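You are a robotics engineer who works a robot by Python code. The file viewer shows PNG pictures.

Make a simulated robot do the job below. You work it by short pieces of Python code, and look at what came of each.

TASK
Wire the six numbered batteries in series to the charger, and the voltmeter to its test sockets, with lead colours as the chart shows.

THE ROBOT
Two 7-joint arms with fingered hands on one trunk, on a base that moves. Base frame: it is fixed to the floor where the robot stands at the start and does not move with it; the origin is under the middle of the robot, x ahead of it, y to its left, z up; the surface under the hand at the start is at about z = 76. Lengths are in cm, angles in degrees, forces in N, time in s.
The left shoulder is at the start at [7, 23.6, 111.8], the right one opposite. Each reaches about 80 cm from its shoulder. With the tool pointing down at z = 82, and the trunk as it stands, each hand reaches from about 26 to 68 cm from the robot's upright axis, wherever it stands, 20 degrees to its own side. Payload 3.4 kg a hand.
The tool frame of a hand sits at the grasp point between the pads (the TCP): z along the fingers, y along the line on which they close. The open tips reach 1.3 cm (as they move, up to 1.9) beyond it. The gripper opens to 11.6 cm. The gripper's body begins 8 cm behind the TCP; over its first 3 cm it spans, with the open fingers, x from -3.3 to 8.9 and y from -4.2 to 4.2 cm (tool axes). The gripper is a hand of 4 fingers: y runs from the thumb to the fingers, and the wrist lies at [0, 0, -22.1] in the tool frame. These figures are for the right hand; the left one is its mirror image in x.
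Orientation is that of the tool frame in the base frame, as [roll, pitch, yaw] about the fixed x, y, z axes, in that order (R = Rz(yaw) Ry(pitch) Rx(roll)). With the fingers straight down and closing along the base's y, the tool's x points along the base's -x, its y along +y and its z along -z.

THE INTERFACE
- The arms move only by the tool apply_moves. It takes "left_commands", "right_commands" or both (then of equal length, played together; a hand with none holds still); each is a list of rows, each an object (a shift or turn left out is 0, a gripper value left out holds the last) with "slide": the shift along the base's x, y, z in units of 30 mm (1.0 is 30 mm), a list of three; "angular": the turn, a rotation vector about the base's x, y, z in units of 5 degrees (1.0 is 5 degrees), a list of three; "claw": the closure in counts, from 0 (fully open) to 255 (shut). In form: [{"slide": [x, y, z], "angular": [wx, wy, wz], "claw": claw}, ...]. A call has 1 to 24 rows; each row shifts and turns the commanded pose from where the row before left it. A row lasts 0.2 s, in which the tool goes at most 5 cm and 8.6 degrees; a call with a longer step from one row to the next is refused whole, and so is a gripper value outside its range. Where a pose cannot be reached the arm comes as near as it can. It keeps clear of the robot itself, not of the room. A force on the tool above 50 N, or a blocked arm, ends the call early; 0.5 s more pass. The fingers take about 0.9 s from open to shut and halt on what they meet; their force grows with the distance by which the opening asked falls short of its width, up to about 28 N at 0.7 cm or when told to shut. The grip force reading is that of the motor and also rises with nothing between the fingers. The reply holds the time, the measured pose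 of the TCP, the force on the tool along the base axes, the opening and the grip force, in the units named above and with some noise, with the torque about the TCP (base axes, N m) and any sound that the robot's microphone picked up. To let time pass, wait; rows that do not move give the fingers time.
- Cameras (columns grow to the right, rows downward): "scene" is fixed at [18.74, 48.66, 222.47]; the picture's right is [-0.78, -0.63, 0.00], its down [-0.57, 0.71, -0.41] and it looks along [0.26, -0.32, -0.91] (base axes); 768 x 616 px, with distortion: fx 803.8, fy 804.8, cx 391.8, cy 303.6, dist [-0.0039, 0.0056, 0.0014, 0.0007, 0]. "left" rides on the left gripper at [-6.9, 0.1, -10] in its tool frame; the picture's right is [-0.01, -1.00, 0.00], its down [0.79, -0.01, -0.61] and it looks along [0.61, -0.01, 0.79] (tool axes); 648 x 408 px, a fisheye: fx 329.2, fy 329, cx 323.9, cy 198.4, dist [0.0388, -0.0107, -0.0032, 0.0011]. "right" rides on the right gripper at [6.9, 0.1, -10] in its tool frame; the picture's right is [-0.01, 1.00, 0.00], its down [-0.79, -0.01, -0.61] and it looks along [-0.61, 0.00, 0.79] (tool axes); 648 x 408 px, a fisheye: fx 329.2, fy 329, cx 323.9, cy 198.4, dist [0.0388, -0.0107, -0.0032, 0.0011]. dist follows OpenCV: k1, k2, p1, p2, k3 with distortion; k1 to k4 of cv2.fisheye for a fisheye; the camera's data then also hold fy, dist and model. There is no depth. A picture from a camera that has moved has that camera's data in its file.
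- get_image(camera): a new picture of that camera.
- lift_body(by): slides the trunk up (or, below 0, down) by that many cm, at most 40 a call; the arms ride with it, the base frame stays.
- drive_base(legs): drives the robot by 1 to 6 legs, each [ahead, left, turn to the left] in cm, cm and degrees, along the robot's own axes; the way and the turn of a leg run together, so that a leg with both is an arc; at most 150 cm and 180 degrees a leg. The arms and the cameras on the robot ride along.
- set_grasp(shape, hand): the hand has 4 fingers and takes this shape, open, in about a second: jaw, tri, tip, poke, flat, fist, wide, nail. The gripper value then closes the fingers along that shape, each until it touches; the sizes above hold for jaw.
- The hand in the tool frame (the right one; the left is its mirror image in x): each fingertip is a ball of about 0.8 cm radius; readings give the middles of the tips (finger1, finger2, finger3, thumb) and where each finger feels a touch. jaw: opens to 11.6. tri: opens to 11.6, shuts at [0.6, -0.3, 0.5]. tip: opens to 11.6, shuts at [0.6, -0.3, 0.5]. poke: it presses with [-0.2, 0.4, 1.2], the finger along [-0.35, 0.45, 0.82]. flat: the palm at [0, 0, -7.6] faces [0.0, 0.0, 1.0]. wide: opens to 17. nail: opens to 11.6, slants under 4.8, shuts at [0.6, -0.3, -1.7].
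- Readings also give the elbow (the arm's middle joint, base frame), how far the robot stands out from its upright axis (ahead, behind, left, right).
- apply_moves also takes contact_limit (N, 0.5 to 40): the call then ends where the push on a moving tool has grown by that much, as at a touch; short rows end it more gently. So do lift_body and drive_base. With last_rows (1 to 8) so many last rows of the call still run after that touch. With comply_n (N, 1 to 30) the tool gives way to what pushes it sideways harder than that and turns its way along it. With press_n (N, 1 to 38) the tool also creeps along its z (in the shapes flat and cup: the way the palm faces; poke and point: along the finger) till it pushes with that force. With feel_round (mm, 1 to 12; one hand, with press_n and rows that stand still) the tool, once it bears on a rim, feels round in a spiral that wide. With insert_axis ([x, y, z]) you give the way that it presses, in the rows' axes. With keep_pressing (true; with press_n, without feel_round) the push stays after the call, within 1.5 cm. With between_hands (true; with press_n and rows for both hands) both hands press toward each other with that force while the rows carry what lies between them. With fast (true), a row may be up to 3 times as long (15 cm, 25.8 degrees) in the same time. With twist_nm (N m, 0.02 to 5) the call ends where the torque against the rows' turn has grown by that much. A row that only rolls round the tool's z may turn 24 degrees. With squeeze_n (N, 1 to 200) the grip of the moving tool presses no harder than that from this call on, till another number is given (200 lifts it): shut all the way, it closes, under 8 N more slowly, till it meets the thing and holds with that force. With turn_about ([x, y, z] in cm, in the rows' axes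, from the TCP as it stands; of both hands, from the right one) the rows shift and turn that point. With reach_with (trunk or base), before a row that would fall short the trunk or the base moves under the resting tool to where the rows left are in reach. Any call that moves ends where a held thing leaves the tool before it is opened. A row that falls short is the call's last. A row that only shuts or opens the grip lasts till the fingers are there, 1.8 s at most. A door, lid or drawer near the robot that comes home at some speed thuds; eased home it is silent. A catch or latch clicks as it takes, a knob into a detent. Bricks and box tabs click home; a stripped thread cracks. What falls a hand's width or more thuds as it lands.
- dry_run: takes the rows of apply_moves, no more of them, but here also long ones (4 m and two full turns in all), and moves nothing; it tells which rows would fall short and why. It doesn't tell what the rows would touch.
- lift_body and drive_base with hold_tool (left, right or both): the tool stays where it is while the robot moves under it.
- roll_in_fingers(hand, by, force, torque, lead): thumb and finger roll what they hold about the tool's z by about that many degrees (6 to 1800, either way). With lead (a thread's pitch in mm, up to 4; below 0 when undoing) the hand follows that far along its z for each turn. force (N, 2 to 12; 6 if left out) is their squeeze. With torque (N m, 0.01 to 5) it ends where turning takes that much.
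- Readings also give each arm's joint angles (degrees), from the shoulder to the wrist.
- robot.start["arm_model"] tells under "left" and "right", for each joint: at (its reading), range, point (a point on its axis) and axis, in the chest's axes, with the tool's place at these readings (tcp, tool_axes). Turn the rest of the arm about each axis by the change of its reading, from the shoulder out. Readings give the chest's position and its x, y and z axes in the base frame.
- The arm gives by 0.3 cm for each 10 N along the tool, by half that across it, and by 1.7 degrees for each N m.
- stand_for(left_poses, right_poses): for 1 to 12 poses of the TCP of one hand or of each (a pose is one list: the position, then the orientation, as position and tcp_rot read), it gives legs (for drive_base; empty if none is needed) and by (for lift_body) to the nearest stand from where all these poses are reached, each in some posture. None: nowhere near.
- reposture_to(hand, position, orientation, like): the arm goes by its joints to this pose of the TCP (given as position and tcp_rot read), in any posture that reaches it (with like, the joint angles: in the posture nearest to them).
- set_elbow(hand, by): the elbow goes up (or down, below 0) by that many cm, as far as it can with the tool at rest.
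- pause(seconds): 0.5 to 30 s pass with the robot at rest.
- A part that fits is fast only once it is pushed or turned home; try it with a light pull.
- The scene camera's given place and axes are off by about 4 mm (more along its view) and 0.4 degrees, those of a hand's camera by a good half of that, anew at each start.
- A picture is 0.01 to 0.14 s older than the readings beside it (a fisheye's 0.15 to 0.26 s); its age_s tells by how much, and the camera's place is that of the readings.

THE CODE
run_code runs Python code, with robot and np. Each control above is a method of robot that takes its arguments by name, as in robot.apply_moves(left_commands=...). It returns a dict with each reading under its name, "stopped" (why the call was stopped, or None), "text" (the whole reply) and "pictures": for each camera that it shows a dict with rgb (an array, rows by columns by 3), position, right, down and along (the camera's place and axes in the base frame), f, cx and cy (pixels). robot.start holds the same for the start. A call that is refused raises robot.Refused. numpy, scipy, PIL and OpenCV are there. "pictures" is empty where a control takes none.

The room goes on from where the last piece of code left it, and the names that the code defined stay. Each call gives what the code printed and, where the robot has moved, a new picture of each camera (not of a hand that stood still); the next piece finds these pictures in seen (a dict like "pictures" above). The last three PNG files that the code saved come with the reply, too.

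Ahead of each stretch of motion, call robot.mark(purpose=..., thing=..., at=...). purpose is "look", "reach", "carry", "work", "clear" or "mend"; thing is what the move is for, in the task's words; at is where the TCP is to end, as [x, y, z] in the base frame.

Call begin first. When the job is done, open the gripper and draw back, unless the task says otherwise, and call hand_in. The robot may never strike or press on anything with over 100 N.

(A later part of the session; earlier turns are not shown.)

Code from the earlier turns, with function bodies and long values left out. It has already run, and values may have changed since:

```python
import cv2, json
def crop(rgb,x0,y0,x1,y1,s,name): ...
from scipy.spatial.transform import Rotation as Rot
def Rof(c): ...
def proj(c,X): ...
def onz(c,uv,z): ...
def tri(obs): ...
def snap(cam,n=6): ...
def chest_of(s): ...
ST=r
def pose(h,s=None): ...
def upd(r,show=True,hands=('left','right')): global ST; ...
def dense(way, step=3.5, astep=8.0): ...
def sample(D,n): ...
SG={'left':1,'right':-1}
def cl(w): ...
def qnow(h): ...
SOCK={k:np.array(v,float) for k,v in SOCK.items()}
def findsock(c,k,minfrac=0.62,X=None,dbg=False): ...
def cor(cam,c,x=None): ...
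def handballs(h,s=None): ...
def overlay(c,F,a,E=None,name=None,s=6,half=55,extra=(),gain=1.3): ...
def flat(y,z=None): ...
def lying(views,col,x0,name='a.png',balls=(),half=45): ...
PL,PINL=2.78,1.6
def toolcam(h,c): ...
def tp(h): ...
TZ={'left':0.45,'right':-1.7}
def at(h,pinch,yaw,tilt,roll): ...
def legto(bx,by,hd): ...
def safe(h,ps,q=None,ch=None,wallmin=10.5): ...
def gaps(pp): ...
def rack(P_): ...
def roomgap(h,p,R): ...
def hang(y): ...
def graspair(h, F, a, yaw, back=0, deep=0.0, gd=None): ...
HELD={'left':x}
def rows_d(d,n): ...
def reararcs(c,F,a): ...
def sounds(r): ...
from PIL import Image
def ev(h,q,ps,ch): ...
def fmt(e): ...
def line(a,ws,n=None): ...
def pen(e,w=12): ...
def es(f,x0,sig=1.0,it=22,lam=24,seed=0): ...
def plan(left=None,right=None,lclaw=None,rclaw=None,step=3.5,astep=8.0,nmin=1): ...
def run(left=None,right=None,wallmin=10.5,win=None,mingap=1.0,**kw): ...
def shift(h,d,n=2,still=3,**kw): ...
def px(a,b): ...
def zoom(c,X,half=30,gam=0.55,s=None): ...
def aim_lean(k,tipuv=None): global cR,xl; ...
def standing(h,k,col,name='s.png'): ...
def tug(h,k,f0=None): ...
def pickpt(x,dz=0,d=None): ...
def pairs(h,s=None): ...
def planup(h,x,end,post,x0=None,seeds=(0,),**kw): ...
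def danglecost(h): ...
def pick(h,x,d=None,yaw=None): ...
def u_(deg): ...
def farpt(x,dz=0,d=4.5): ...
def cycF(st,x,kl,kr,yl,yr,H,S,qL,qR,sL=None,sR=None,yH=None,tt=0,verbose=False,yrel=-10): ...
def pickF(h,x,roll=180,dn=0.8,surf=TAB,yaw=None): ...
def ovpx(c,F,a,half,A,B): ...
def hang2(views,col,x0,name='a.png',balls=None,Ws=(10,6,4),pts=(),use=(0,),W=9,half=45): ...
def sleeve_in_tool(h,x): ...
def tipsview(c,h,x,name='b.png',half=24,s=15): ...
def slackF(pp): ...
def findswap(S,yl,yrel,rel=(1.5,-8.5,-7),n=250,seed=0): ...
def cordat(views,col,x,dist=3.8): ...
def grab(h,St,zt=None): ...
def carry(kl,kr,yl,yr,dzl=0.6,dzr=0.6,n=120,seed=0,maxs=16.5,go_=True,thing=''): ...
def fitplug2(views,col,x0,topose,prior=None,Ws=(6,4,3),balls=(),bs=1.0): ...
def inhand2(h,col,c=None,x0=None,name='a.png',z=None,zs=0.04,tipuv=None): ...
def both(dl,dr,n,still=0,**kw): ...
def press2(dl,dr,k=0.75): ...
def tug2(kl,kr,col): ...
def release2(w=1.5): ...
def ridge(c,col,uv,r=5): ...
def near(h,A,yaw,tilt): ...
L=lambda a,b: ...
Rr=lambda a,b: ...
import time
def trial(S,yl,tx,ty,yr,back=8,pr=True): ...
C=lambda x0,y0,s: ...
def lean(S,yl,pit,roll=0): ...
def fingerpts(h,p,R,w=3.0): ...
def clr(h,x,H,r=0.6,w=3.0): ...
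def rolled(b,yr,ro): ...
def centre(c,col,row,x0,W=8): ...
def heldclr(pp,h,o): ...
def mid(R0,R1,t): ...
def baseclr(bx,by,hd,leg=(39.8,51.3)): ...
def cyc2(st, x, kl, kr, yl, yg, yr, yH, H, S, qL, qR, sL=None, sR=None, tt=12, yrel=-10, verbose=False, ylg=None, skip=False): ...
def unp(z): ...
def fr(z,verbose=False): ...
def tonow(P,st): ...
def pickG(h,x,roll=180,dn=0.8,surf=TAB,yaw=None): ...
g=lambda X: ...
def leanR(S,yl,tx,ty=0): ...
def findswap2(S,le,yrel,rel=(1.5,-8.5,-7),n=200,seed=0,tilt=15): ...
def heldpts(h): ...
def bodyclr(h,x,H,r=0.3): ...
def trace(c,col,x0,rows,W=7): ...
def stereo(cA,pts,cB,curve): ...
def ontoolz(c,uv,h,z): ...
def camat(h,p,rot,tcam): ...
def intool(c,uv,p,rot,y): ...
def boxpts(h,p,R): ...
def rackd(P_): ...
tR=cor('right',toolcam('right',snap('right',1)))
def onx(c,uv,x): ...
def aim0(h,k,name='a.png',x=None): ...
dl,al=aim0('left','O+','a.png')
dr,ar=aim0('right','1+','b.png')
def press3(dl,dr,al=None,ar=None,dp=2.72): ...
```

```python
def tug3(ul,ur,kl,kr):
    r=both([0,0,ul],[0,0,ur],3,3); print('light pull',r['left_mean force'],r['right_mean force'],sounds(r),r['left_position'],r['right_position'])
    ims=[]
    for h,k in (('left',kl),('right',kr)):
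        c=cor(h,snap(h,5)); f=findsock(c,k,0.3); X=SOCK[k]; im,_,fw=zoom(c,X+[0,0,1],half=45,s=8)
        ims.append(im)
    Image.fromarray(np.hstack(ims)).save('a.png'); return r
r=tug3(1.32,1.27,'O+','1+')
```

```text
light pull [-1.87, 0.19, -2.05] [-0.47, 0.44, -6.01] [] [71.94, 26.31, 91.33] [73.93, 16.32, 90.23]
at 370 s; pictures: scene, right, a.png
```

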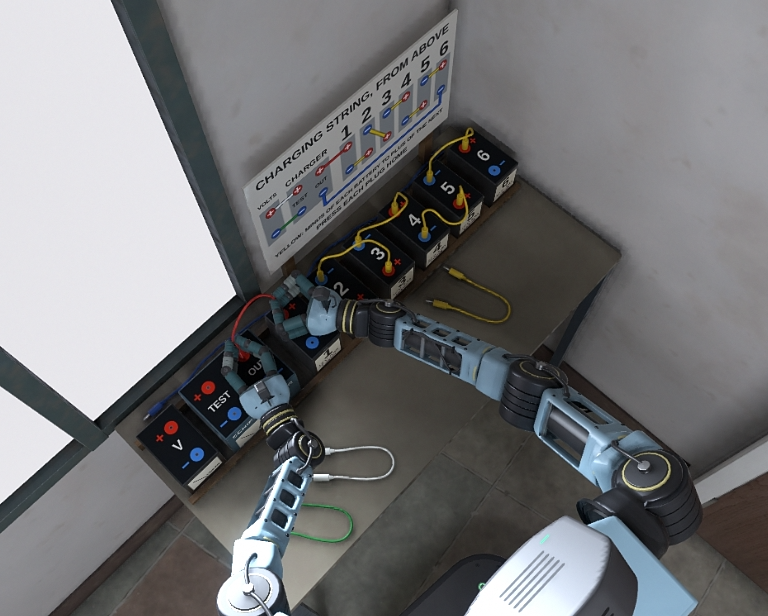

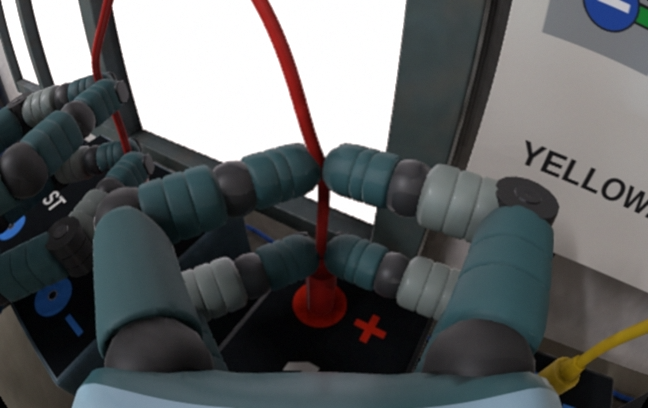

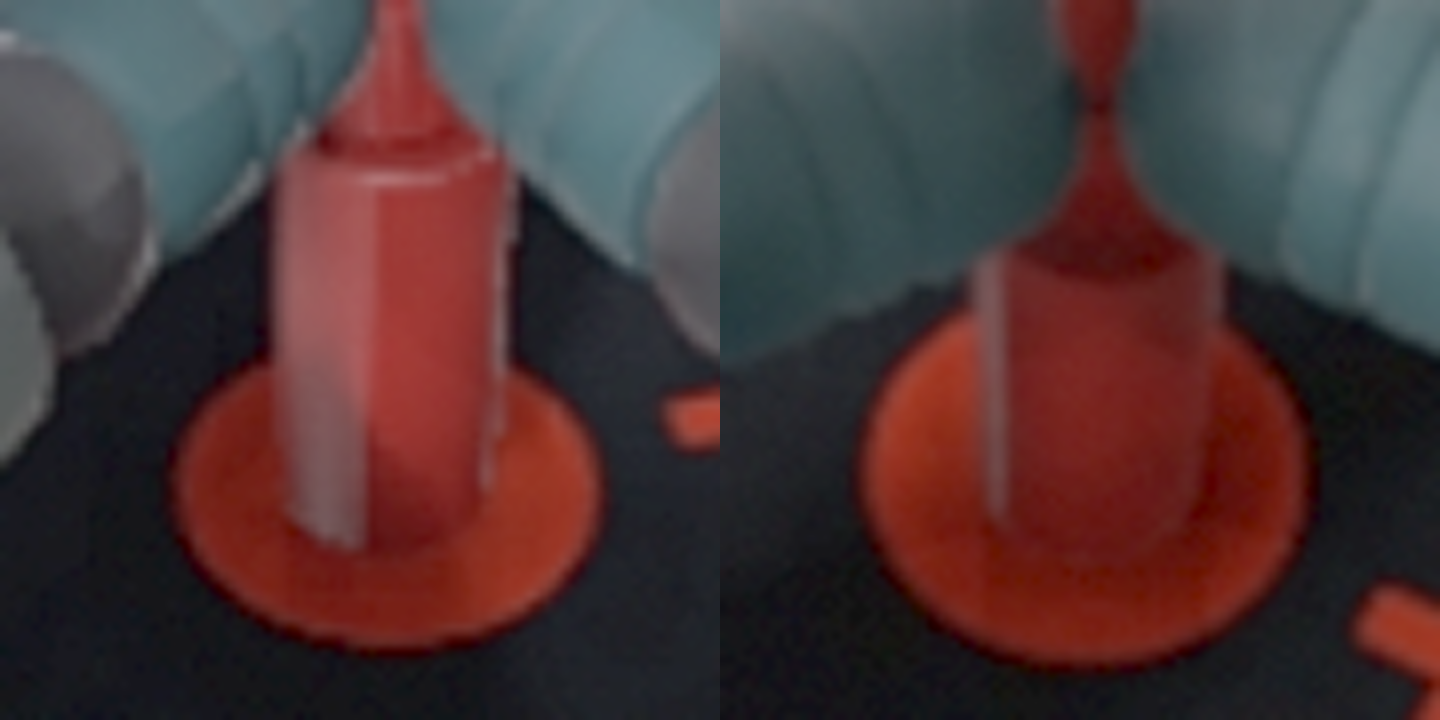

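```python
robot.mark(purpose='clear',thing='red lead in OUT plus and 1 plus',at=(pose('left')[0]-9.5*pose('left')[1][:,2]).round(1).tolist())
r=release2(); print(sounds(r))
cs=cor('scene',snap('scene',8)); xy=lying([cs],'y',[54.6,-9.7,12],name='a.png'); xy2=lying([cs],'y',[55.6,-15.3,0],name='b.png')
qL0,qR0=qnow('left'),qnow('right'); sL0,sR0=pose('left'),pose('right')
def unp(z): return ((4+z[0]*4,27+z[1]*5,-17+z[2]*7,8),dict(yl=-42+z[4]*4,yg=28+z[5]*4,yr=18+z[6]*5,yH=8+z[7]*4,H=[46+z[8]*1.5,-3+z[9]*3,89],S=[54+z[10]*1.5,15+z[11]*3,101.5],yrel=-8+z[13]*5))
TZ['right']=-1.55
def fr(z,verbose=False):
    st,k=unp(z); c_=cyc2(st,xy,'1-','2+',qL=qL0,qR=qR0,verbose=verbose,ylg=-48,**k)[0]
    return c_+max(0,3.5-baseclr(*st[:3]))*20+1.5*(z[4:]**2).sum()+0.7*(z[:4]**2).sum()
t0=time.time(); c_,z=es(fr,np.zeros(14),sig=0.8,it=12,lam=20); st,kk=unp(z); print(c_,np.round(st,1),{k:np.round(v,1) for k,v in kk.items()},time.time()-t0); fr(z,True)
```

```text
[]
plug face [54.67 -9.46 76.65] heading 35.1 n [34] rms 0.90
plug face [ 55.45 -15.25  76.65] heading 7.9 n [38] rms 0.24
135.35309973636396 [ 1.7 18.5 -0.5  8. ] {'yl': np.float64(-41.6), 'yg': np.float64(29.2), 'yr': np.float64(23.2), 'yH': np.float64(4.5), 'H': array([45.1, -1.8, 89. ]), 'S': array([ 57. ,  11.2, 101.5]), 'yrel': np.float64(-2.7)} 49.715203523635864
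     q [  90   36 -137   73  107  -46   85] elb [ 32. -20. 118.] zmin 104 wall 13.3 margin 4 err 0.0 dq 38
     q [ 137   41 -130  102  115  -71  133] elb [ 25. -21. 135.] zmin 120 wall 19.2 margin 10 err 0.0 dq 7
     q [ 113   22 -135   81  107  -51  143] elb [ 33. -14. 128.] zmin 128 wall 21.3 margin 12 err 0.0 dq 7
     q [  7  36 -33 106 -45  -6 168] elb [ 14. -20.  97.] zmin 97 wall 12.2 margin 3 err 0.0 dq 28
     q [ -8  26 -18 106 -54   1 166] elb [  8. -16.  95.] zmin 94 wall 23.8 margin 5 err 0.0 dq 10
     q [  61    5 -117   90  -51  -56 -149] elb [ 32.  42. 105.] zmin 105 wall 84.7 margin 19 err 0.0 dq 11
     q [  81   31 -110  108  -39  -44 -149] elb [ 33.  54. 115.] zmin 107 wall 86.7 margin 22 err 0.0 dq 4
     q [  67   43 -113   97  -76  -42 -122] elb [ 29.  58. 110.] zmin 108 wall 93.7 margin 29 err 0.0 dq 9
at 372 s; pictures: scene, right, left, a.png, b.png
```

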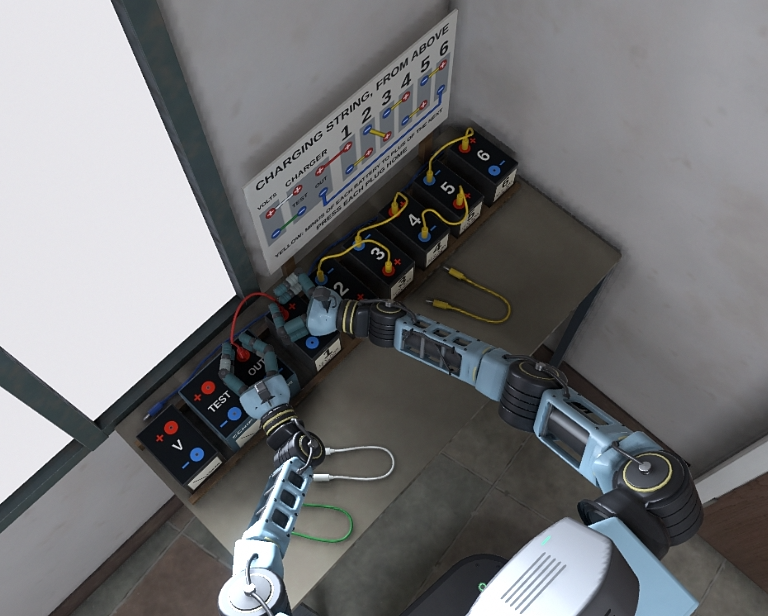

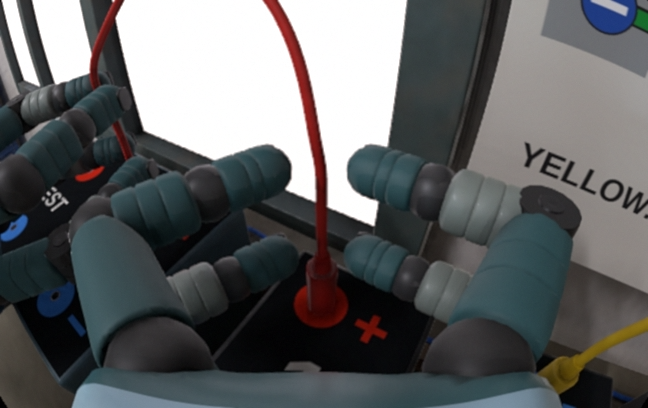

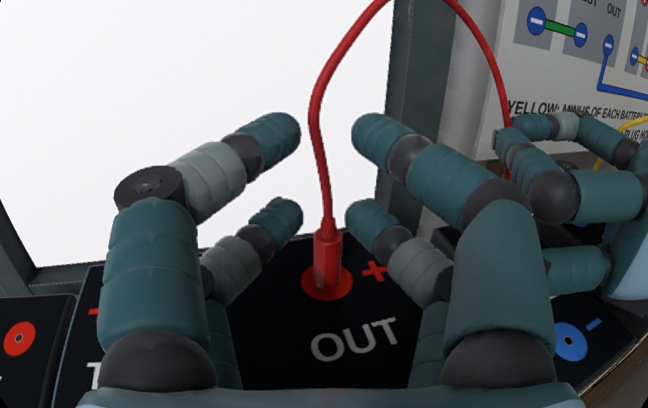

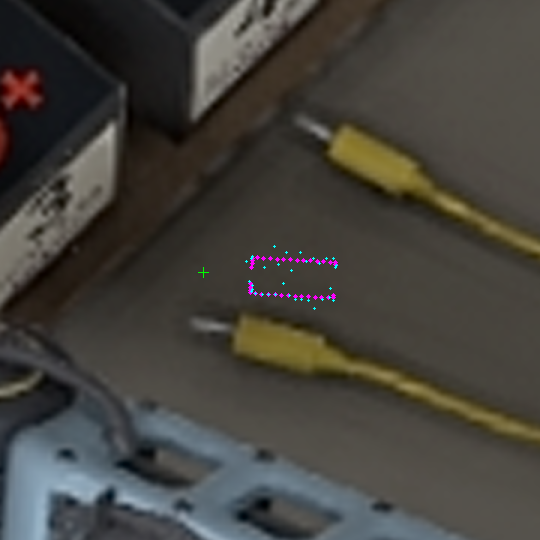

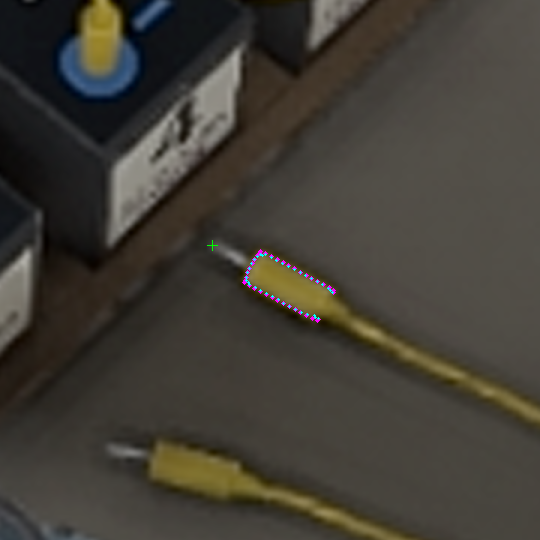

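```python
u0=proj(cs,flat(xy)[0]-flat(xy)[1]*0.8); o=np.array([int(u0[0]-45),int(u0[1]-45)]); X=onz(cs,o+(np.array([238,335])+.5)/6-.5,76.65); print(X)
xy=lying([cs],'y',[X[0],X[1],22],name='a.png')
def campts(h,p,R): return np.array([p+R@np.array([-SG[h]*x,y,z]) for x in (5,8.9) for y in (-1.5,1.5) for z in (-8,-11)])
for dn in (0.8,1.4,2.0):
    P_=pickpt(xy,-0.1,dn+3.8); e=at('right',P_,xy[2],0,180); print(dn,rackd(campts('right',*e)),rack(campts('right',*e))[[4,6]].round(1).tolist())
print(rack(np.array([SOCK['3+'],SOCK['4-']])))
```

```text
[53.68 -7.44 76.65]
plug face [53.73 -7.5  76.65] heading 21.3 n [38] rms 0.18
0.8 0.339080250973943 [[59.1, 1.0, 83.2], [60.4, -1.7, 83.2]]
1.4 0.8780839029296388 [[58.5, 0.8, 83.2], [59.9, -1.9, 83.2]]
2.0 1.4170875548853274 [[58.0, 0.5, 83.2], [59.3, -2.2, 83.2]]
[[62.73  0.93 85.01]
 [62.75 -9.26 85.02]]
at 372 s; pictures: a.png
```

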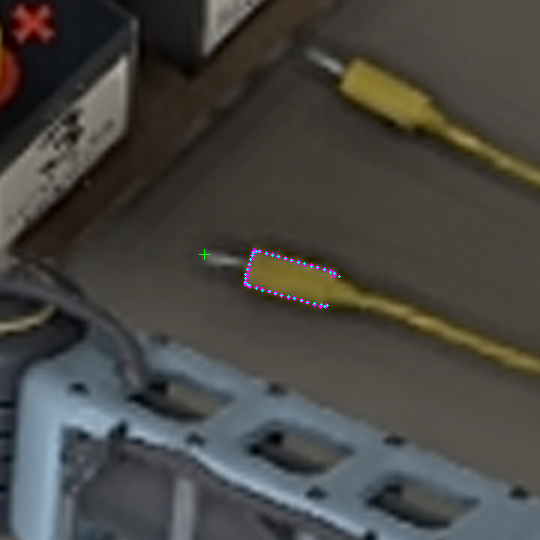

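```python
c306=camat('right',[52.99,2.03,112.04],[-179.6,-17.8,-4.8],tR)
crop(cs['rgb'],340,170,480,290,8,'a.png')
cur=np.array([(935,68),(960,52),(985,45),(1002,70),(1005,110),(1018,150),(1040,172),(1075,155),(1105,125),(1118,95),(1090,94)])/2
sc=[(425,222),(427,212),(431,208),(437,210),(443,217),(452,223),(461,220),(466,212),(466,203),(462,193)]
P45=stereo(cs,sc,c306,cur); print(P45.round(1))
qL0,qR0=qnow('left'),qnow('right')
qRl=np.array([25,25,-45,95,-25,0,145.]); qLl=np.array([65,40,-120,110,-55,-60,-145.])
def unp(z): return ((3+z[0]*4,24+z[1]*5,-14+z[2]*7,8),dict(yl=-42+z[4]*4,yg=30+z[5]*4,yr=20+z[6]*4,yH=12+z[7]*4,H=[45+z[8]*1.5,-4+z[9]*2,89],S=[54+z[10]*1.5,13+z[11]*3,101.5],yrel=-5+z[13]*5))
def fr(z,verbose=False):
    st,k=unp(z); c_=cyc2(st,xy,'1-','2+',qL=qLl,qR=qRl,verbose=verbose,ylg=-48,**k)[0]
    return c_+max(0,3.5-baseclr(*st[:3]))*20+1.5*(z[4:]**2).sum()+0.7*(z[:4]**2).sum()
t0=time.time(); c_,z=es(fr,np.zeros(14),sig=0.8,it=11,lam=20); st,kk=unp(z); print(c_,np.round(st,1),{k:np.round(v,1) for k,v in kk.items()},time.time()-t0); fr(z,True)
```

```text
[[ 62.4 -15.3  88.6   0. ]
 [ 62.9 -16.4  90.2   0. ]
 [ 56.5  -8.2 109.1   0. ]
 [ 56.5  -9.9 106.2   0. ]
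 [ 67.6 -30.   65.2   0. ]
 [ 71.4 -40.7  43.9   0. ]
 [ 72.  -46.1  37.5   0. ]
 [ 56.7 -20.5  91.5   0. ]
 [ 57.7 -21.6  92.2   0. ]
 [ 59.1 -22.1  93.8   0. ]]
21.610092640728418 [-3.4 20.3 -9.6  8. ] {'yl': np.float64(-38.1), 'yg': np.float64(36.7), 'yr': np.float64(20.5), 'yH': np.float64(7.2), 'H': array([44.1, -4.6, 89. ]), 'S': array([ 56.6,   7.9, 101.5]), 'yrel': np.float64(-3.0)} 57.72993850708008
     q [  71   14 -105   37   94  -64   83] elb [ 24. -12. 110.] zmin 101 wall 14.7 margin 19 err 0.0 dq 16
     q [107  32 -96  79  98 -86 120] elb [ 21. -20. 127.] zmin 113 wall 21.7 margin 29 err 0.0 dq 10
     q [  90   10 -102   45   91  -68  120] elb [ 26. -11. 119.] zmin 119 wall 23.1 margin 30 err 0.0 dq 12
     q [ 34  33 -51  79 -17  15 153] elb [ 12. -19. 101.] zmin 101 wall 13.7 margin 12 err 0.0 dq 17
     q [ 14  20 -32  87 -24   1 139] elb [  7. -13.  95.] zmin 95 wall 25.9 margin 25 err 0.0 dq 13
     q [  61    6 -112   83  -49  -55 -148] elb [ 31.  39. 106.] zmin 106 wall 81.7 margin 19 err 0.0 dq 10
     q [  78   31 -106  101  -33  -49 -154] elb [ 33.  50. 114.] zmin 107 wall 83.6 margin 18 err 0.0 dq 4
     q [  64   47 -109   96  -69  -45 -127] elb [ 28.  57. 110.] zmin 108 wall 92.8 margin 23 err 0.0 dq 10
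at 372 s; pictures: a.png
```

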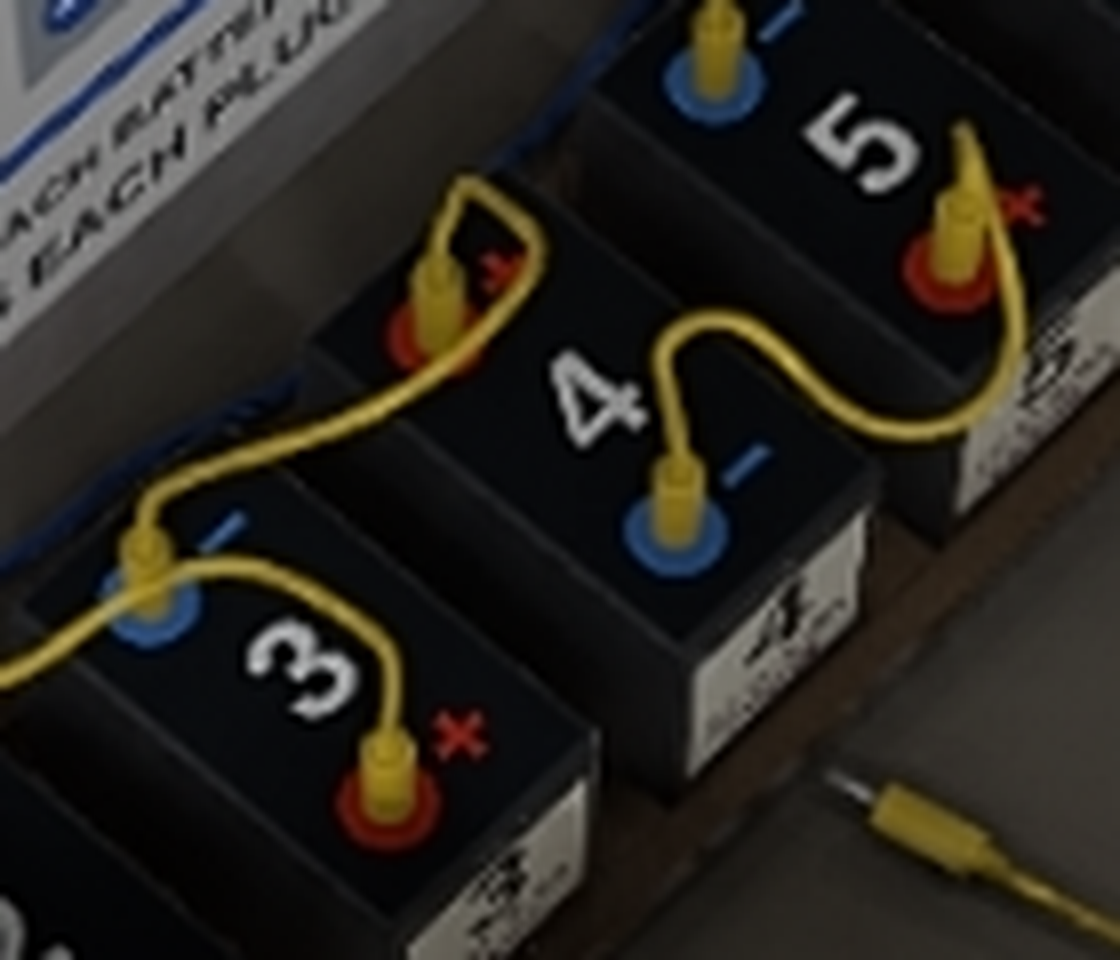

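```python
st=(-1.5,21,-10)
print(cyc2((*st,8),xy,'1-','2+',-40,35,22,10,[44,-5,89],[55.5,10,101.5],qLl,qRl,yrel=-3,ylg=-48,verbose=True)[0])
pL,RL=pose('left'); pR,RR=pose('right')
hov=tonow(at('right',farpt(xy,10,5.2),xy[2],10,180),st); wait=tonow(at('left',[42,6,91],-45,90,180),st)
wL=[(pL-RL[:,2]*5+[0,0,0.8],RL),(pL-RL[:,2]*11+[-1,0,2.4],mid(RL,wait[1],0.2)),wait]
wR=[(pR-RR[:,2]*5+[0,0,0.3],RR),(pR-RR[:,2]*11+[0,0,1.8],mid(RR,hov[1],0.1)),((pR-RR[:,2]*11+hov[0])/2+[-2,-1,3],mid(RR,hov[1],0.5)),hov]
out,pp,n=plan(wL,wR,step=3,astep=8); print(n,gaps(pp).round(1),[round(roomgap('right',*x),1) for x in pp['right']],[round(roomgap('left',*x),1) for x in pp['left']],sep='\n'); safe('left',pp['left']); safe('right',pp['right']); print(wR[-1][0],wL[-1][0],legto(*st))
a23=np.array([[71.4,5.3,z] for z in np.arange(85,94,1.)]+[[62.6,-4.2,z] for z in np.arange(85,95,1.)]+[[70,3.5,96],[68,1,97],[66,-1.5,97],[64,-3.5,96]])
print([bodyclr('right',x,a23) for x in pp['right']])
```

```text
q [  72   21 -105   48   91  -63   88] elb [ 25. -15. 111.] zmin 101 wall 14.8 margin 19 err 0.0 dq 14
     q [107  36 -94  85  97 -87 119] elb [ 21. -21. 126.] zmin 113 wall 20.6 margin 28 err 0.0 dq 7
     q [  91   16 -102   61   86  -69  130] elb [ 27. -13. 120.] zmin 120 wall 21.9 margin 30 err 0.0 dq 10
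     q [ 25  32 -44  89 -36   9 166] elb [ 11. -18.  99.] zmin 99 wall 13.8 margin 3 err 0.0 dq 21
     q [ 11  23 -32  91 -42   3 158] elb [  7. -14.  95.] zmin 95 wall 26.1 margin 9 err 0.0 dq 11
     q [  59    5 -112   84  -48  -58 -150] elb [ 32.  39. 105.] zmin 105 wall 81.6 margin 16 err 0.0 dq 10
     q [  78   37 -107  110  -35  -51 -155] elb [ 34.  53. 114.] zmin 106 wall 83.9 margin 17 err 0.0 dq 6
     q [  64   49 -110   99  -70  -46 -127] elb [ 30.  59. 110.] zmin 109 wall 94.3 margin 22 err 0.0 dq 9
39.945888683353004
13
[ 1.   2.8  4.7  6.6  8.6 10.  10.4 10.3 10.3  9.4  8.6  8.4  8.   8. ]
[1.0, 1.4, 2.2, 4.3, 5.3, 5.2, 5.5, 6.2, 7.2, 7.1, 6.5, 5.7, 5.1, 4.7]
[-0.3, 0.7, 1.9, 2.3, 3.3, 4.0, 4.8, 5.9, 7.4, 8.9, 10.6, 11.4, 11.9, 12.0]
 left q [  63   25 -118  110  -50  -68 -154] elb [ 37.  64. 107.] elb zmin 107 wall(elb,wrist) 101.1 78.4 wrist zmin 90 margin 18 err 0.0 dq 10
 right q [ 106   29 -139   81  114  -44   97] elb [ 26.  -3. 125.] elb zmin 102 wall(elb,wrist) 30.9 45.4 wrist zmin 92 margin 2 err 0.0 dq 43
[54.02  7.25 85.7 ] [44.95 22.26 92.9 ] [-0.44170111142392443, -16.66460511857541, 0.5]
[1.8, 0.9, 2.2, 3.4, 4.3, 5.1, 5.7, 6.1, 6.4, 6.3, 6.3, 6.4, 6.5, 6.5]
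at 372 s; pictures: none, as the robot has not moved
```

```python
def srch(st,n=1):
    hov=tonow(at('right',farpt(xy,10,5.2),xy[2],12,180),st); ch=chest_of(ST); q0=qnow('right')
    def mk(z):
        A=pR-RR[:,2]*11+[0,0,1.8]
        return [(pR-RR[:,2]*5+[0,0,0.3],RR),(A,mid(RR,hov[1],0.05)),(A*0.6+hov[0]*0.4+[-3,0,0]+z[:3]*2,Rot.from_rotvec(np.radians(z[6:9]*5)).as_matrix()@mid(RR,hov[1],0.35)),(A*0.25+hov[0]*0.75+[-3,0,0]+z[3:6]*2,Rot.from_rotvec(np.radians(z[9:12]*5)).as_matrix()@mid(RR,hov[1],0.7)),hov]
    def f(z,v=False):
        D=dense([pose('right')]+mk(z),3,8); k=int(np.ceil(D[2][-1])); ps=sample(D,k); e=ev('right',q0,ps,ch)
        dn=line(ps[-1],[tonow(at('right',farpt(xy,3,5.2),xy[2],0,180),st),tonow(at('right',farpt(xy,0,5.2),xy[2],0,180),st)]); e2=ev('right',e['q'],dn,ch)
        rg=min(roomgap('right',*x) for x in ps[4:])
        if v: print(k,fmt(e),'\n  ',fmt(e2),rg)
        return pen(e,5)+pen(e2,5)+max(0,e['dq']-15)*2+max(0,e2['dq']-15)+k*2+e['tot']*0.03+max(0,4-rg)*10
    c_,z=es(f,np.zeros(12),sig=0.8,it=12,lam=16); print(st,c_); f(z,True); return mk(z)
wR=srch((0.5,20.5,-10)); wR2=srch((3,20,-14))
```

```text
(0.5, 20.5, -10) 44.833882657357584
14 q [ 75  45 -91  89  76 -67 104] elb [ 21.  -8. 114.] zmin 102 wall 33.1 margin 18 err 0.0 dq 16 
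   q [ 68  29 -95  63  79 -67  96] elb [ 25.  -2. 110.] zmin 110 wall 36.1 margin 45 err 0.0 dq 11 4.093054737993181
(3, 20, -14) 44.905829708497436
13 q [ 81  42 -99  92  79 -63 107] elb [ 23.  -7. 116.] zmin 102 wall 32.5 margin 17 err 0.0 dq 17 
   q [  72   26 -103   66   83  -64   99] elb [ 27.  -1. 111.] zmin 111 wall 37.3 margin 44 err 0.0 dq 10 4.353522802183598
at 372 s; pictures: none, as the robot has not moved
```

```python
st=(0.5,20.5,-10); wait=tonow(at('left',[42.5,6,91],-45,90,180),st)
wL=[(pL-RL[:,2]*5+[0,0,0.8],RL),(pL-RL[:,2]*11+[-1,0,2.4],mid(RL,wait[1],0.2)),wait]
out,pp,n=plan(wL,wR,step=3,astep=8); print(gaps(pp).round(1),[bodyclr('right',x,a23) for x in pp['right']])
assert min(bodyclr('right',x,a23) for x in pp['right'])>0.5
r=run(wL,wR,lclaw=lambda t:cl(1.5+1.3*np.clip((t-0.25)/0.4,0,1)),rclaw=lambda t:cl(1.5+0.6*np.clip((t-0.3)/0.3,0,1)),step=3,astep=8,mingap=0.8)
robot.mark(purpose='reach',thing='last yellow lead',at=at('right',farpt(xy,0,5.2),xy[2],0,180)[0].round(1).tolist())
r=upd(robot.drive_base(legs=[legto(*st)])); print(r['robot x, y, heading'])
cR=cor('right',snap('right',4)); xy=lying([cR],'y',xy,name='a.png',balls=handballs('right'))
```

```text
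[1.  2.7 4.6 6.5 8.4 7.4 5.7 3.6 3.2 2.2 1.3 1.3 3.4 5.6 7.7] [1.8, 0.9, 2.2, 3.4, 4.3, 6.9, 9.6, 12.3, 13.3, 13.7, 14.1, 14.4, 12.3, 10.2, 8.4]
 left q [  62   25 -118  113  -51  -70 -156] elb [ 37.  64. 107.] elb zmin 107 wall(elb,wrist) 101.1 78.4 wrist zmin 90 margin 16 err 0.0 dq 10
 right q [ 75  45 -91  89  76 -67 104] elb [ 21.  -8. 114.] elb zmin 102 wall(elb,wrist) 33.1 45.8 wrist zmin 92 margin 18 err 0.0 dq 16
 rows 14 hand gap 1.0
t 376.1 stopped: None
  left p [43.51, 22.94, 93.09] rot [132.3, 89.8, 86.6] F [0.4, 0.9, -0.5] T [0.0, -0.03, -0.01] w 2.7 gf 0.0
     q [61.9, 25.6, -118.2, 112.6, -51.5, -69.5, -155.7] elb [36.32, 64.6, 106.56] tips [[-1.98, 2.21, 0.5], [1.93, 2.16, 0.45], [1.84, -2.19, 0.48], [-1.93, -2.23, 0.57]]
  right p [52.13, 7.98, 85.79] rot [-179.9, -11.9, 21.0] F [0.2, 0.6, -0.5] T [0.0, 0.04, 0.01] w 1.95 gf 0.1
     q [68.0, 44.5, -81.7, 88.5, 71.8, -70.9, 103.0] elb [21.06, -7.59, 112.35] tips [[1.9, 1.83, -1.82], [-1.86, 1.84, -1.69], [-1.9, -1.81, -1.72], [1.86, -1.78, -1.74]]
    left joints allow a turn about the tool's z of: [40.0, -360.0]
    right joints allow a turn about the tool's z of: [70.0, -270.0]
    stands out: [61.3, 26.3, 39.9, 47.7]
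    chest position: [2.14, 37.25, 120.12]
t 378.3 stopped: None
  left p [42.25, 6.22, 93.26] rot [136.0, 89.9, 90.9] F [0.0, 0.3, 0.1] T [0.01, 0.01, 0.01] w 2.7 gf 0.1
     q [61.9, 25.5, -118.2, 112.5, -51.4, -69.5, -155.7] elb [34.61, 48.05, 106.58] tips [[-1.98, 2.21, 0.5], [1.93, 2.16, 0.45], [1.84, -2.19, 0.48], [-1.93, -2.23, 0.57]]
  right p [50.84, -8.61, 85.71] rot [179.9, -11.8, 21.5] F [0.0, 0.2, -0.1] T [-0.02, 0.01, 0.02] w 1.95 gf 0.2
     q [68.0, 44.5, -81.7, 88.5, 71.7, -70.9, 103.0] elb [20.17, -24.16, 112.28] tips [[1.9, 1.83, -1.82], [-1.86, 1.84, -1.69], [-1.9, -1.81, -1.72], [1.86, -1.78, -1.74]]
    stands out: [61.3, 26.3, 39.9, 47.7]
    chest position: [0.79, 20.17, 120.11]
[0.37, 20.58, -9.9]
plug face [53.77 -7.52 76.65] heading 21.8 n [36] rms 0.23
at 378 s; pictures: scene, right, left, a.png
```

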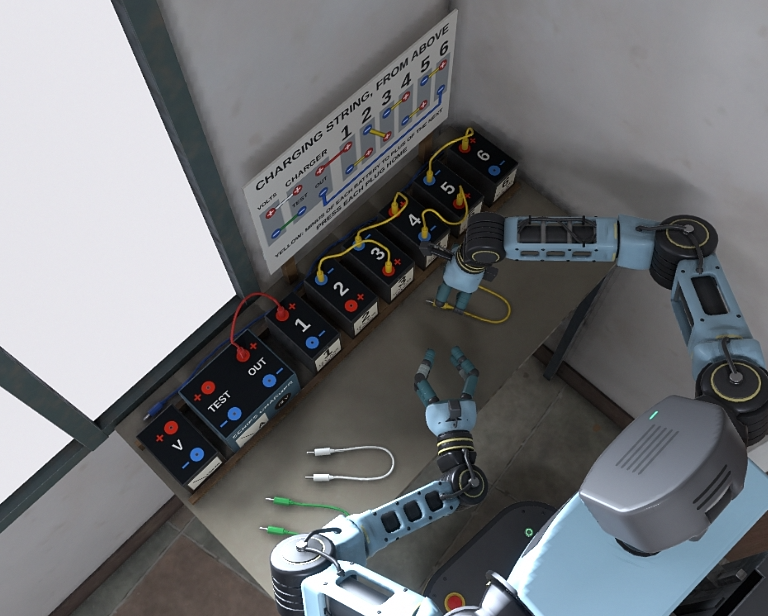

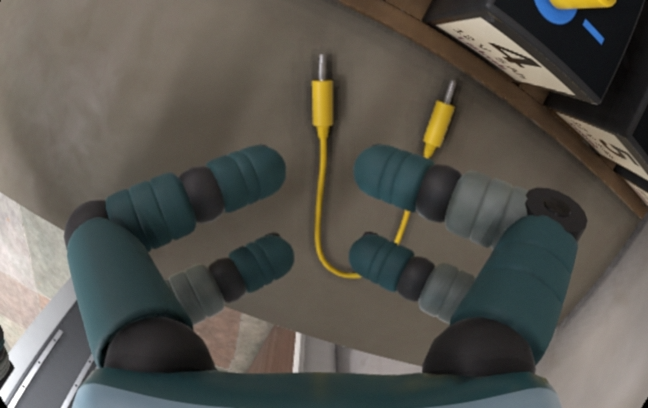

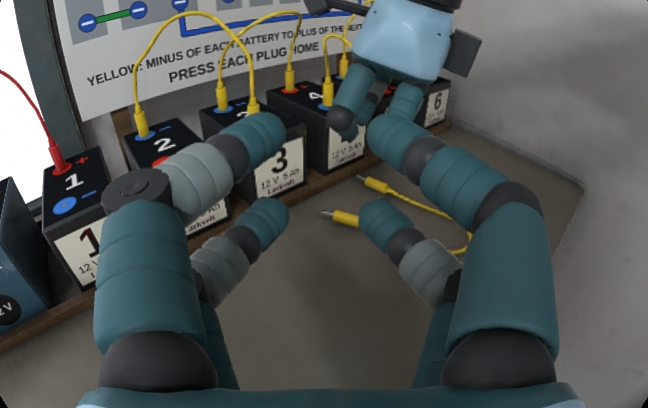

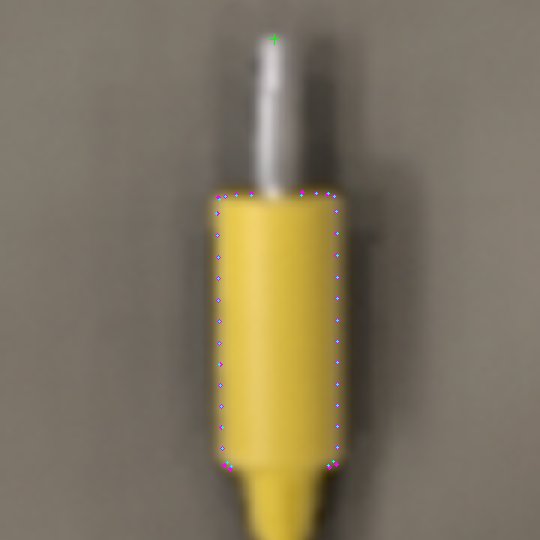

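```python
r=pickG('right',xy,dn=1.4)
robot.mark(purpose='carry',thing='last yellow lead',at=[51,-3,109])
r=shift('right',[-0.3,0,3.2],4,1); print(pairs('right'),r.get('right_touch'),r['right_fingertips'],sounds(r))
```

```text
on table z [50.74, -8.79, 75.09] [-0.25, 0.01, 0.28] [None, [-2.01, 1.63, -0.78], None, [1.58, -1.57, -0.75]]
on table z [50.74, -8.77, 75.05] [0.31, 0.13, 3.0] [[1.73, 1.56, -0.99], [-2.03, 1.6, -0.91], [-1.97, -1.54, -0.91], [1.53, -1.58, -0.9]]
shut [50.71, -8.75, 75.05] [0.39, 0.2, 4.25] (1.55, 2.62) [[1.8, 0.69, -1.69], [-1.88, 0.3, -1.09], [-1.94, -0.3, -1.11], [1.89, -0.53, -1.72]] [[1.97, 1.32, -1.84], [-1.89, 0.8, -1.75], [-1.93, -0.75, -1.75], [1.84, -1.3, -1.81]]
(1.48, 2.4) [[1.82, 0.54, -1.69], None, None, [1.88, -0.56, -1.64]] [[1.95, 1.2, -1.86], [-2.01, 0.72, -1.83], [-1.89, -0.76, -1.78], [1.85, -1.2, -1.73]] []
at 385 s; pictures: scene, right, left
```

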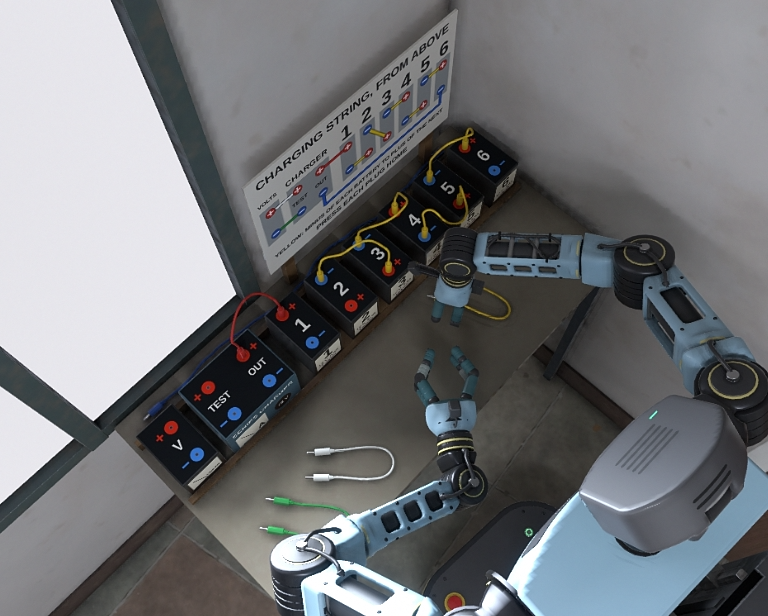

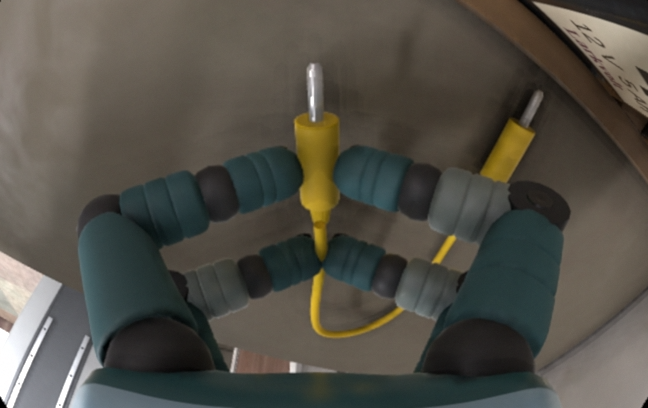

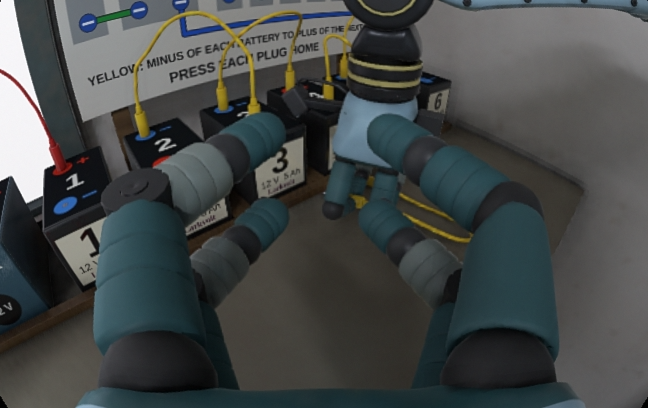

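```python
wr=[at('right',[48.5,-8.8,89],20,4,180),at('right',[49.8,-5.5,101],16,10,180),at('right',[51.5,-3,110],12,14,180)]
r=run(None,wr,step=2.1,astep=3,still=2); print(pairs('right'),r.get('right_touch'),sounds(r)); time.sleep(2.5)
```

```text
right q [ 89  33 -70  86  80 -97 119] elb [ 25. -21. 121.] elb zmin 110 wall(elb,wrist) 18.9 35.5 wrist zmin 101 margin 18 err 0.0 dq 4
 rows 16 hand gap 6.2
t 388.6 stopped: None
  right p [53.53, -2.52, 108.76] rot [179.6, -13.7, 12.1] F [-0.9, 0.2, -0.2] T [-0.01, 0.02, 0.02] w 0.66 gf 5.3
     q [89.1, 32.9, -70.5, 86.1, 80.4, -97.1, 119.0] elb [25.11, -20.92, 120.55] tips [[1.95, 1.2, -1.86], [-2.01, 0.72, -1.83], [-1.89, -0.76, -1.78], [1.85, -1.2, -1.73]]
    left_mean force: [0.1, 0.15, 0.01]
    right_mean force: [0.35, 0.12, 0.18]
    right_touch: [[1.86, 0.49, -1.67], -, -, [1.86, -0.59, -1.67]]
    right joints allow a turn about the tool's z of: [50.0, -290.0]
    stands out: [62.8, 26.3, 39.9, 43.6]
    chest position: [0.82, 20.16, 120.1]
(1.48, 2.4) [[1.86, 0.49, -1.67], None, None, [1.86, -0.59, -1.67]] []
at 389 s; pictures: scene, right, left
```

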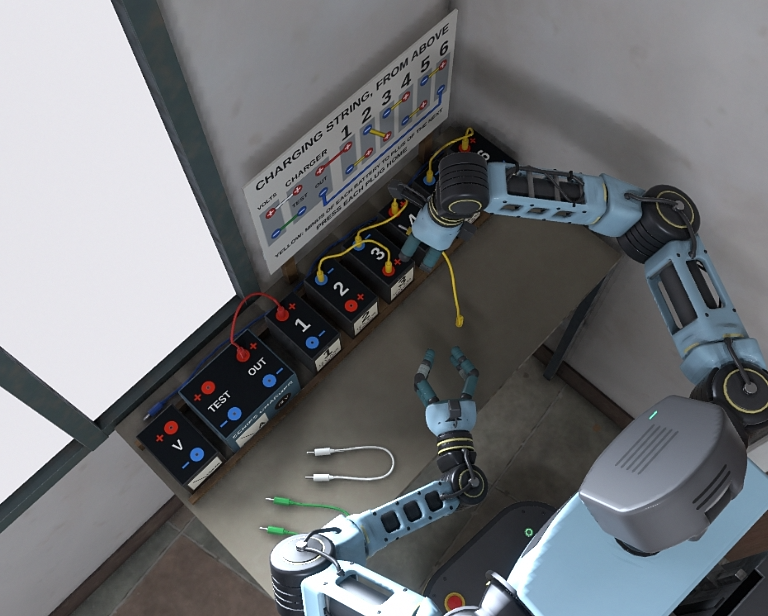

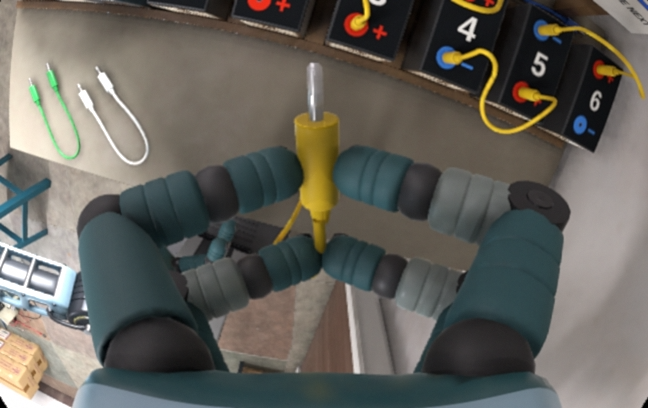

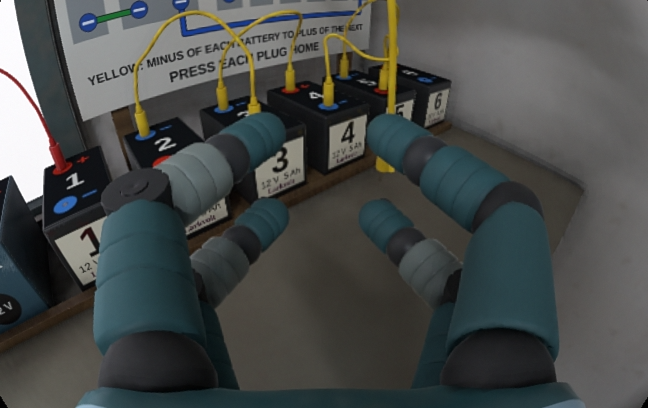

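```python
time.sleep(2.5); cL=cor('left',snap('left',2)); cs=cor('scene',snap('scene',3))
Image.fromarray(cL['rgb']).resize((1296,816)).save('a.png'); crop(cs['rgb'],400,270,500,380,8,'c.png')
```

```text
at 391 s; pictures: a.png, c.png
```

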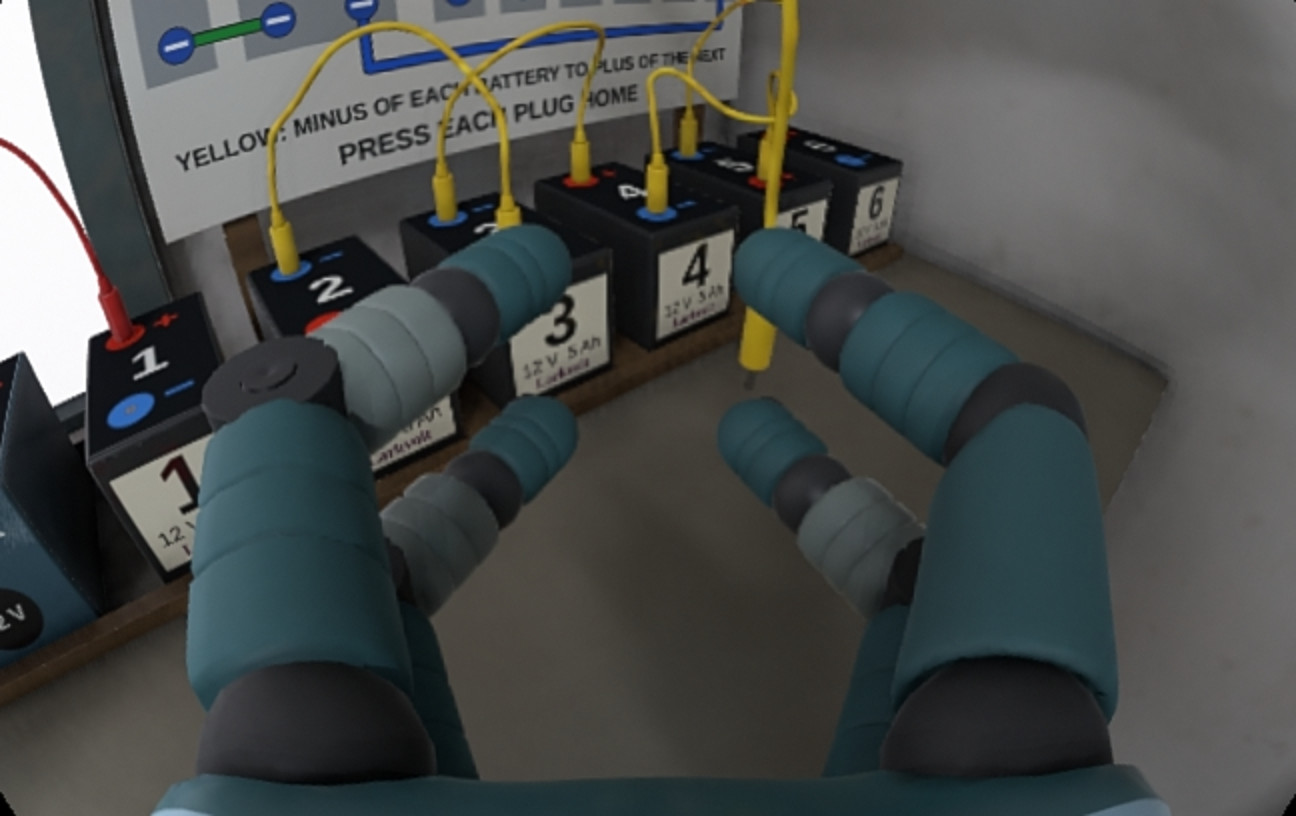

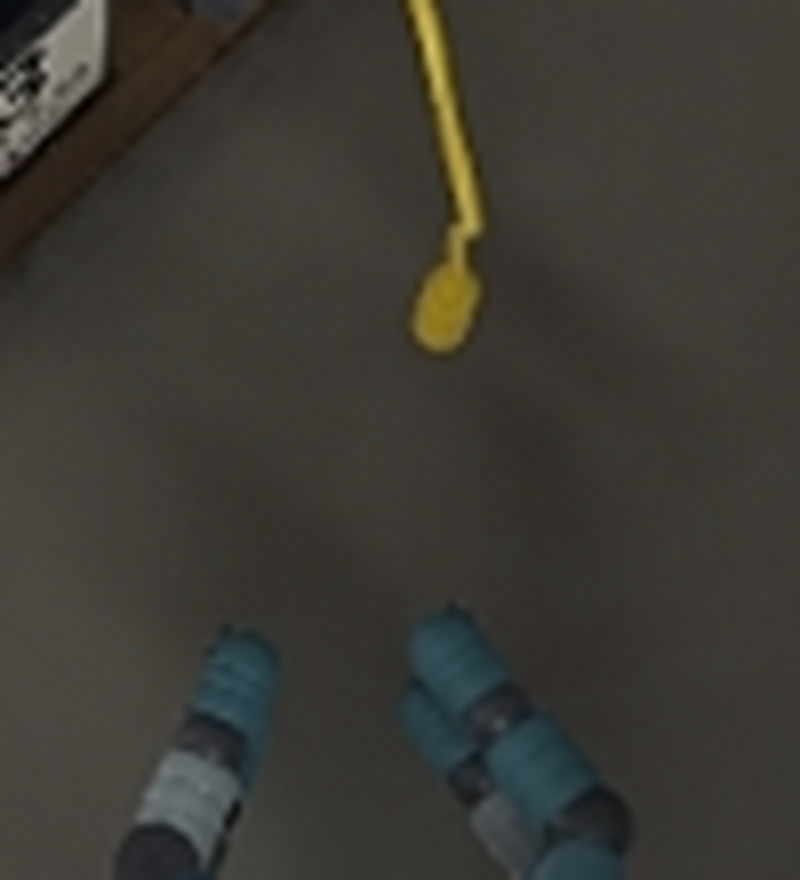

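```python
X,res=tri([(cL,np.array([754,362])/2),(cs,C(400,270,8)(440,325))]); print(X,res); assert max(res)<0.4
x=hang2([cL,cs],'y',[*X,0,0],name=None); F,a=hang(x); S_,b=cordat([cL,cs],'y',x)
bb=a*0.5+np.array([0,0,-0.5]); bb/=np.linalg.norm(bb)
e0=graspair('left',S_+bb*3.55,bb,-46,back=3.5); e1=graspair('left',S_+bb*3.55,bb,-46,back=0.3)
robot.mark(purpose='reach',thing='second plug of the last yellow lead',at=e1[0].round(1).tolist())
r=run([e0,e1],None,step=2.2,astep=6,still=2)
cL=cor('left',snap('left',4)); cs=cor('scene',snap('scene',6))
x=hang2([cL,cs],'y',x); St=sleeve_in_tool('left',x); tipsview(cL,'left',x,half=70,s=6); S_,b=cordat([cL,cs],'y',x); print(S_,b,pose('left')[1].T@(S_-b*3.8-pose('left')[0]))
def scenetips(h,X,name='c.png'):
    p_,R_=pose(h); im,back_,fw=zoom(cs,X,half=25,gam=0.7,s=16); g=lambda X:tuple(int(round(v)) for v in fw(proj(cs,X)))
    for t in np.array(ST[h+'_fingertips']):
        X=p_+R_@t; cv2.circle(im,g(X),int(0.8*cs['f']/np.linalg.norm(X-cs['position'])*16),(0,255,255) if t[0]*SG[h]<0 else (255,0,255),1)
    for z in (-0.5,0,0.5):
        cv2.drawMarker(im,g(p_+R_@[1.9*SG[h],0,TZ[h]+z]),(255,0,255),0,8,1); cv2.drawMarker(im,g(p_+R_@[-1.9*SG[h],0,TZ[h]+z]),(0,255,255),1,8,1)
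    Image.fromarray(im).save(name)
scenetips('left',S_)
```

```text
[47.62 -5.4  85.09] [0.06431135003678463, 0.06431135003676751]
hanging face [47.58 -5.16 85.42] lean [ 9.1 -9.4] sleeve [47.03 -4.59 88.88] n [32, 38] rms 0.48 ['rear -0.2 q 0.39 pin [-1.   2.5] q 1.8']
cord [([46.86, -4.42, 89.8], [-0.1, 1.0]), ([46.69, -4.08, 90.69], [-0.1, 1.0]), ([46.89, -4.17, 91.7], [0.9, 0.7]), ([46.54, -3.59, 92.47], [0.9, 0.9])]
 left q [  57    4 -114   79  -57  -63 -144] elb [ 33.  38. 104.] elb zmin 104 wall(elb,wrist) 80.8 54.6 wrist zmin 88 margin 18 err 0.0 dq 7
 rows 6 hand gap 15.7
t 393.0 stopped: None
  left p [46.23, -4.0, 90.54] rot [-0.4, 83.5, -46.5] F [-0.1, -1.0, 0.2] T [0.01, -0.05, -0.02] w 2.7 gf 0.1
     q [56.2, 4.4, -113.8, 79.3, -57.4, -63.0, -143.8] elb [33.42, 37.92, 103.7] tips [[-1.98, 2.21, 0.5], [1.93, 2.16, 0.45], [1.84, -2.19, 0.48], [-1.93, -2.23, 0.57]]
    left_mean force: [0.63, -0.66, -0.02]
    right_mean force: [0.08, 0.01, -0.3]
    right_touch: [[1.75, 0.46, -1.62], -, -, [1.84, -0.67, -1.73]]
    left joints allow a turn about the tool's z of: [50.0, -320.0]
    stands out: [62.8, 26.3, 30.1, 43.7]
    chest position: [0.65, 20.14, 120.08]
hanging face [47.79 -5.54 85.56] lean [ 8.  -6.4] sleeve [47.31 -5.15 89.05] n [38, 38] rms 0.18 ['rear -0.2 q 0.20 pin [0.5 0.8] q 1.4']
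left sleeve in tool [ 1.66 -0.02  1.4 ] upper pair: cord line at [-2.14 -0.11  1.16]
cord [([47.04, -4.79, 89.94], [1.0, 0.9]), ([46.79, -4.46, 90.81], [1.0, 0.9]), ([46.55, -4.09, 91.67], [0.9, 0.9]), ([46.35, -3.75, 92.53], [0.9, 0.9])]
[47.31 -5.15 89.05] [ 0.25 -0.36 -0.9 ] [-1.92  0.25  0.15]
at 393 s; pictures: scene, left, a.png, b.png, c.png
```

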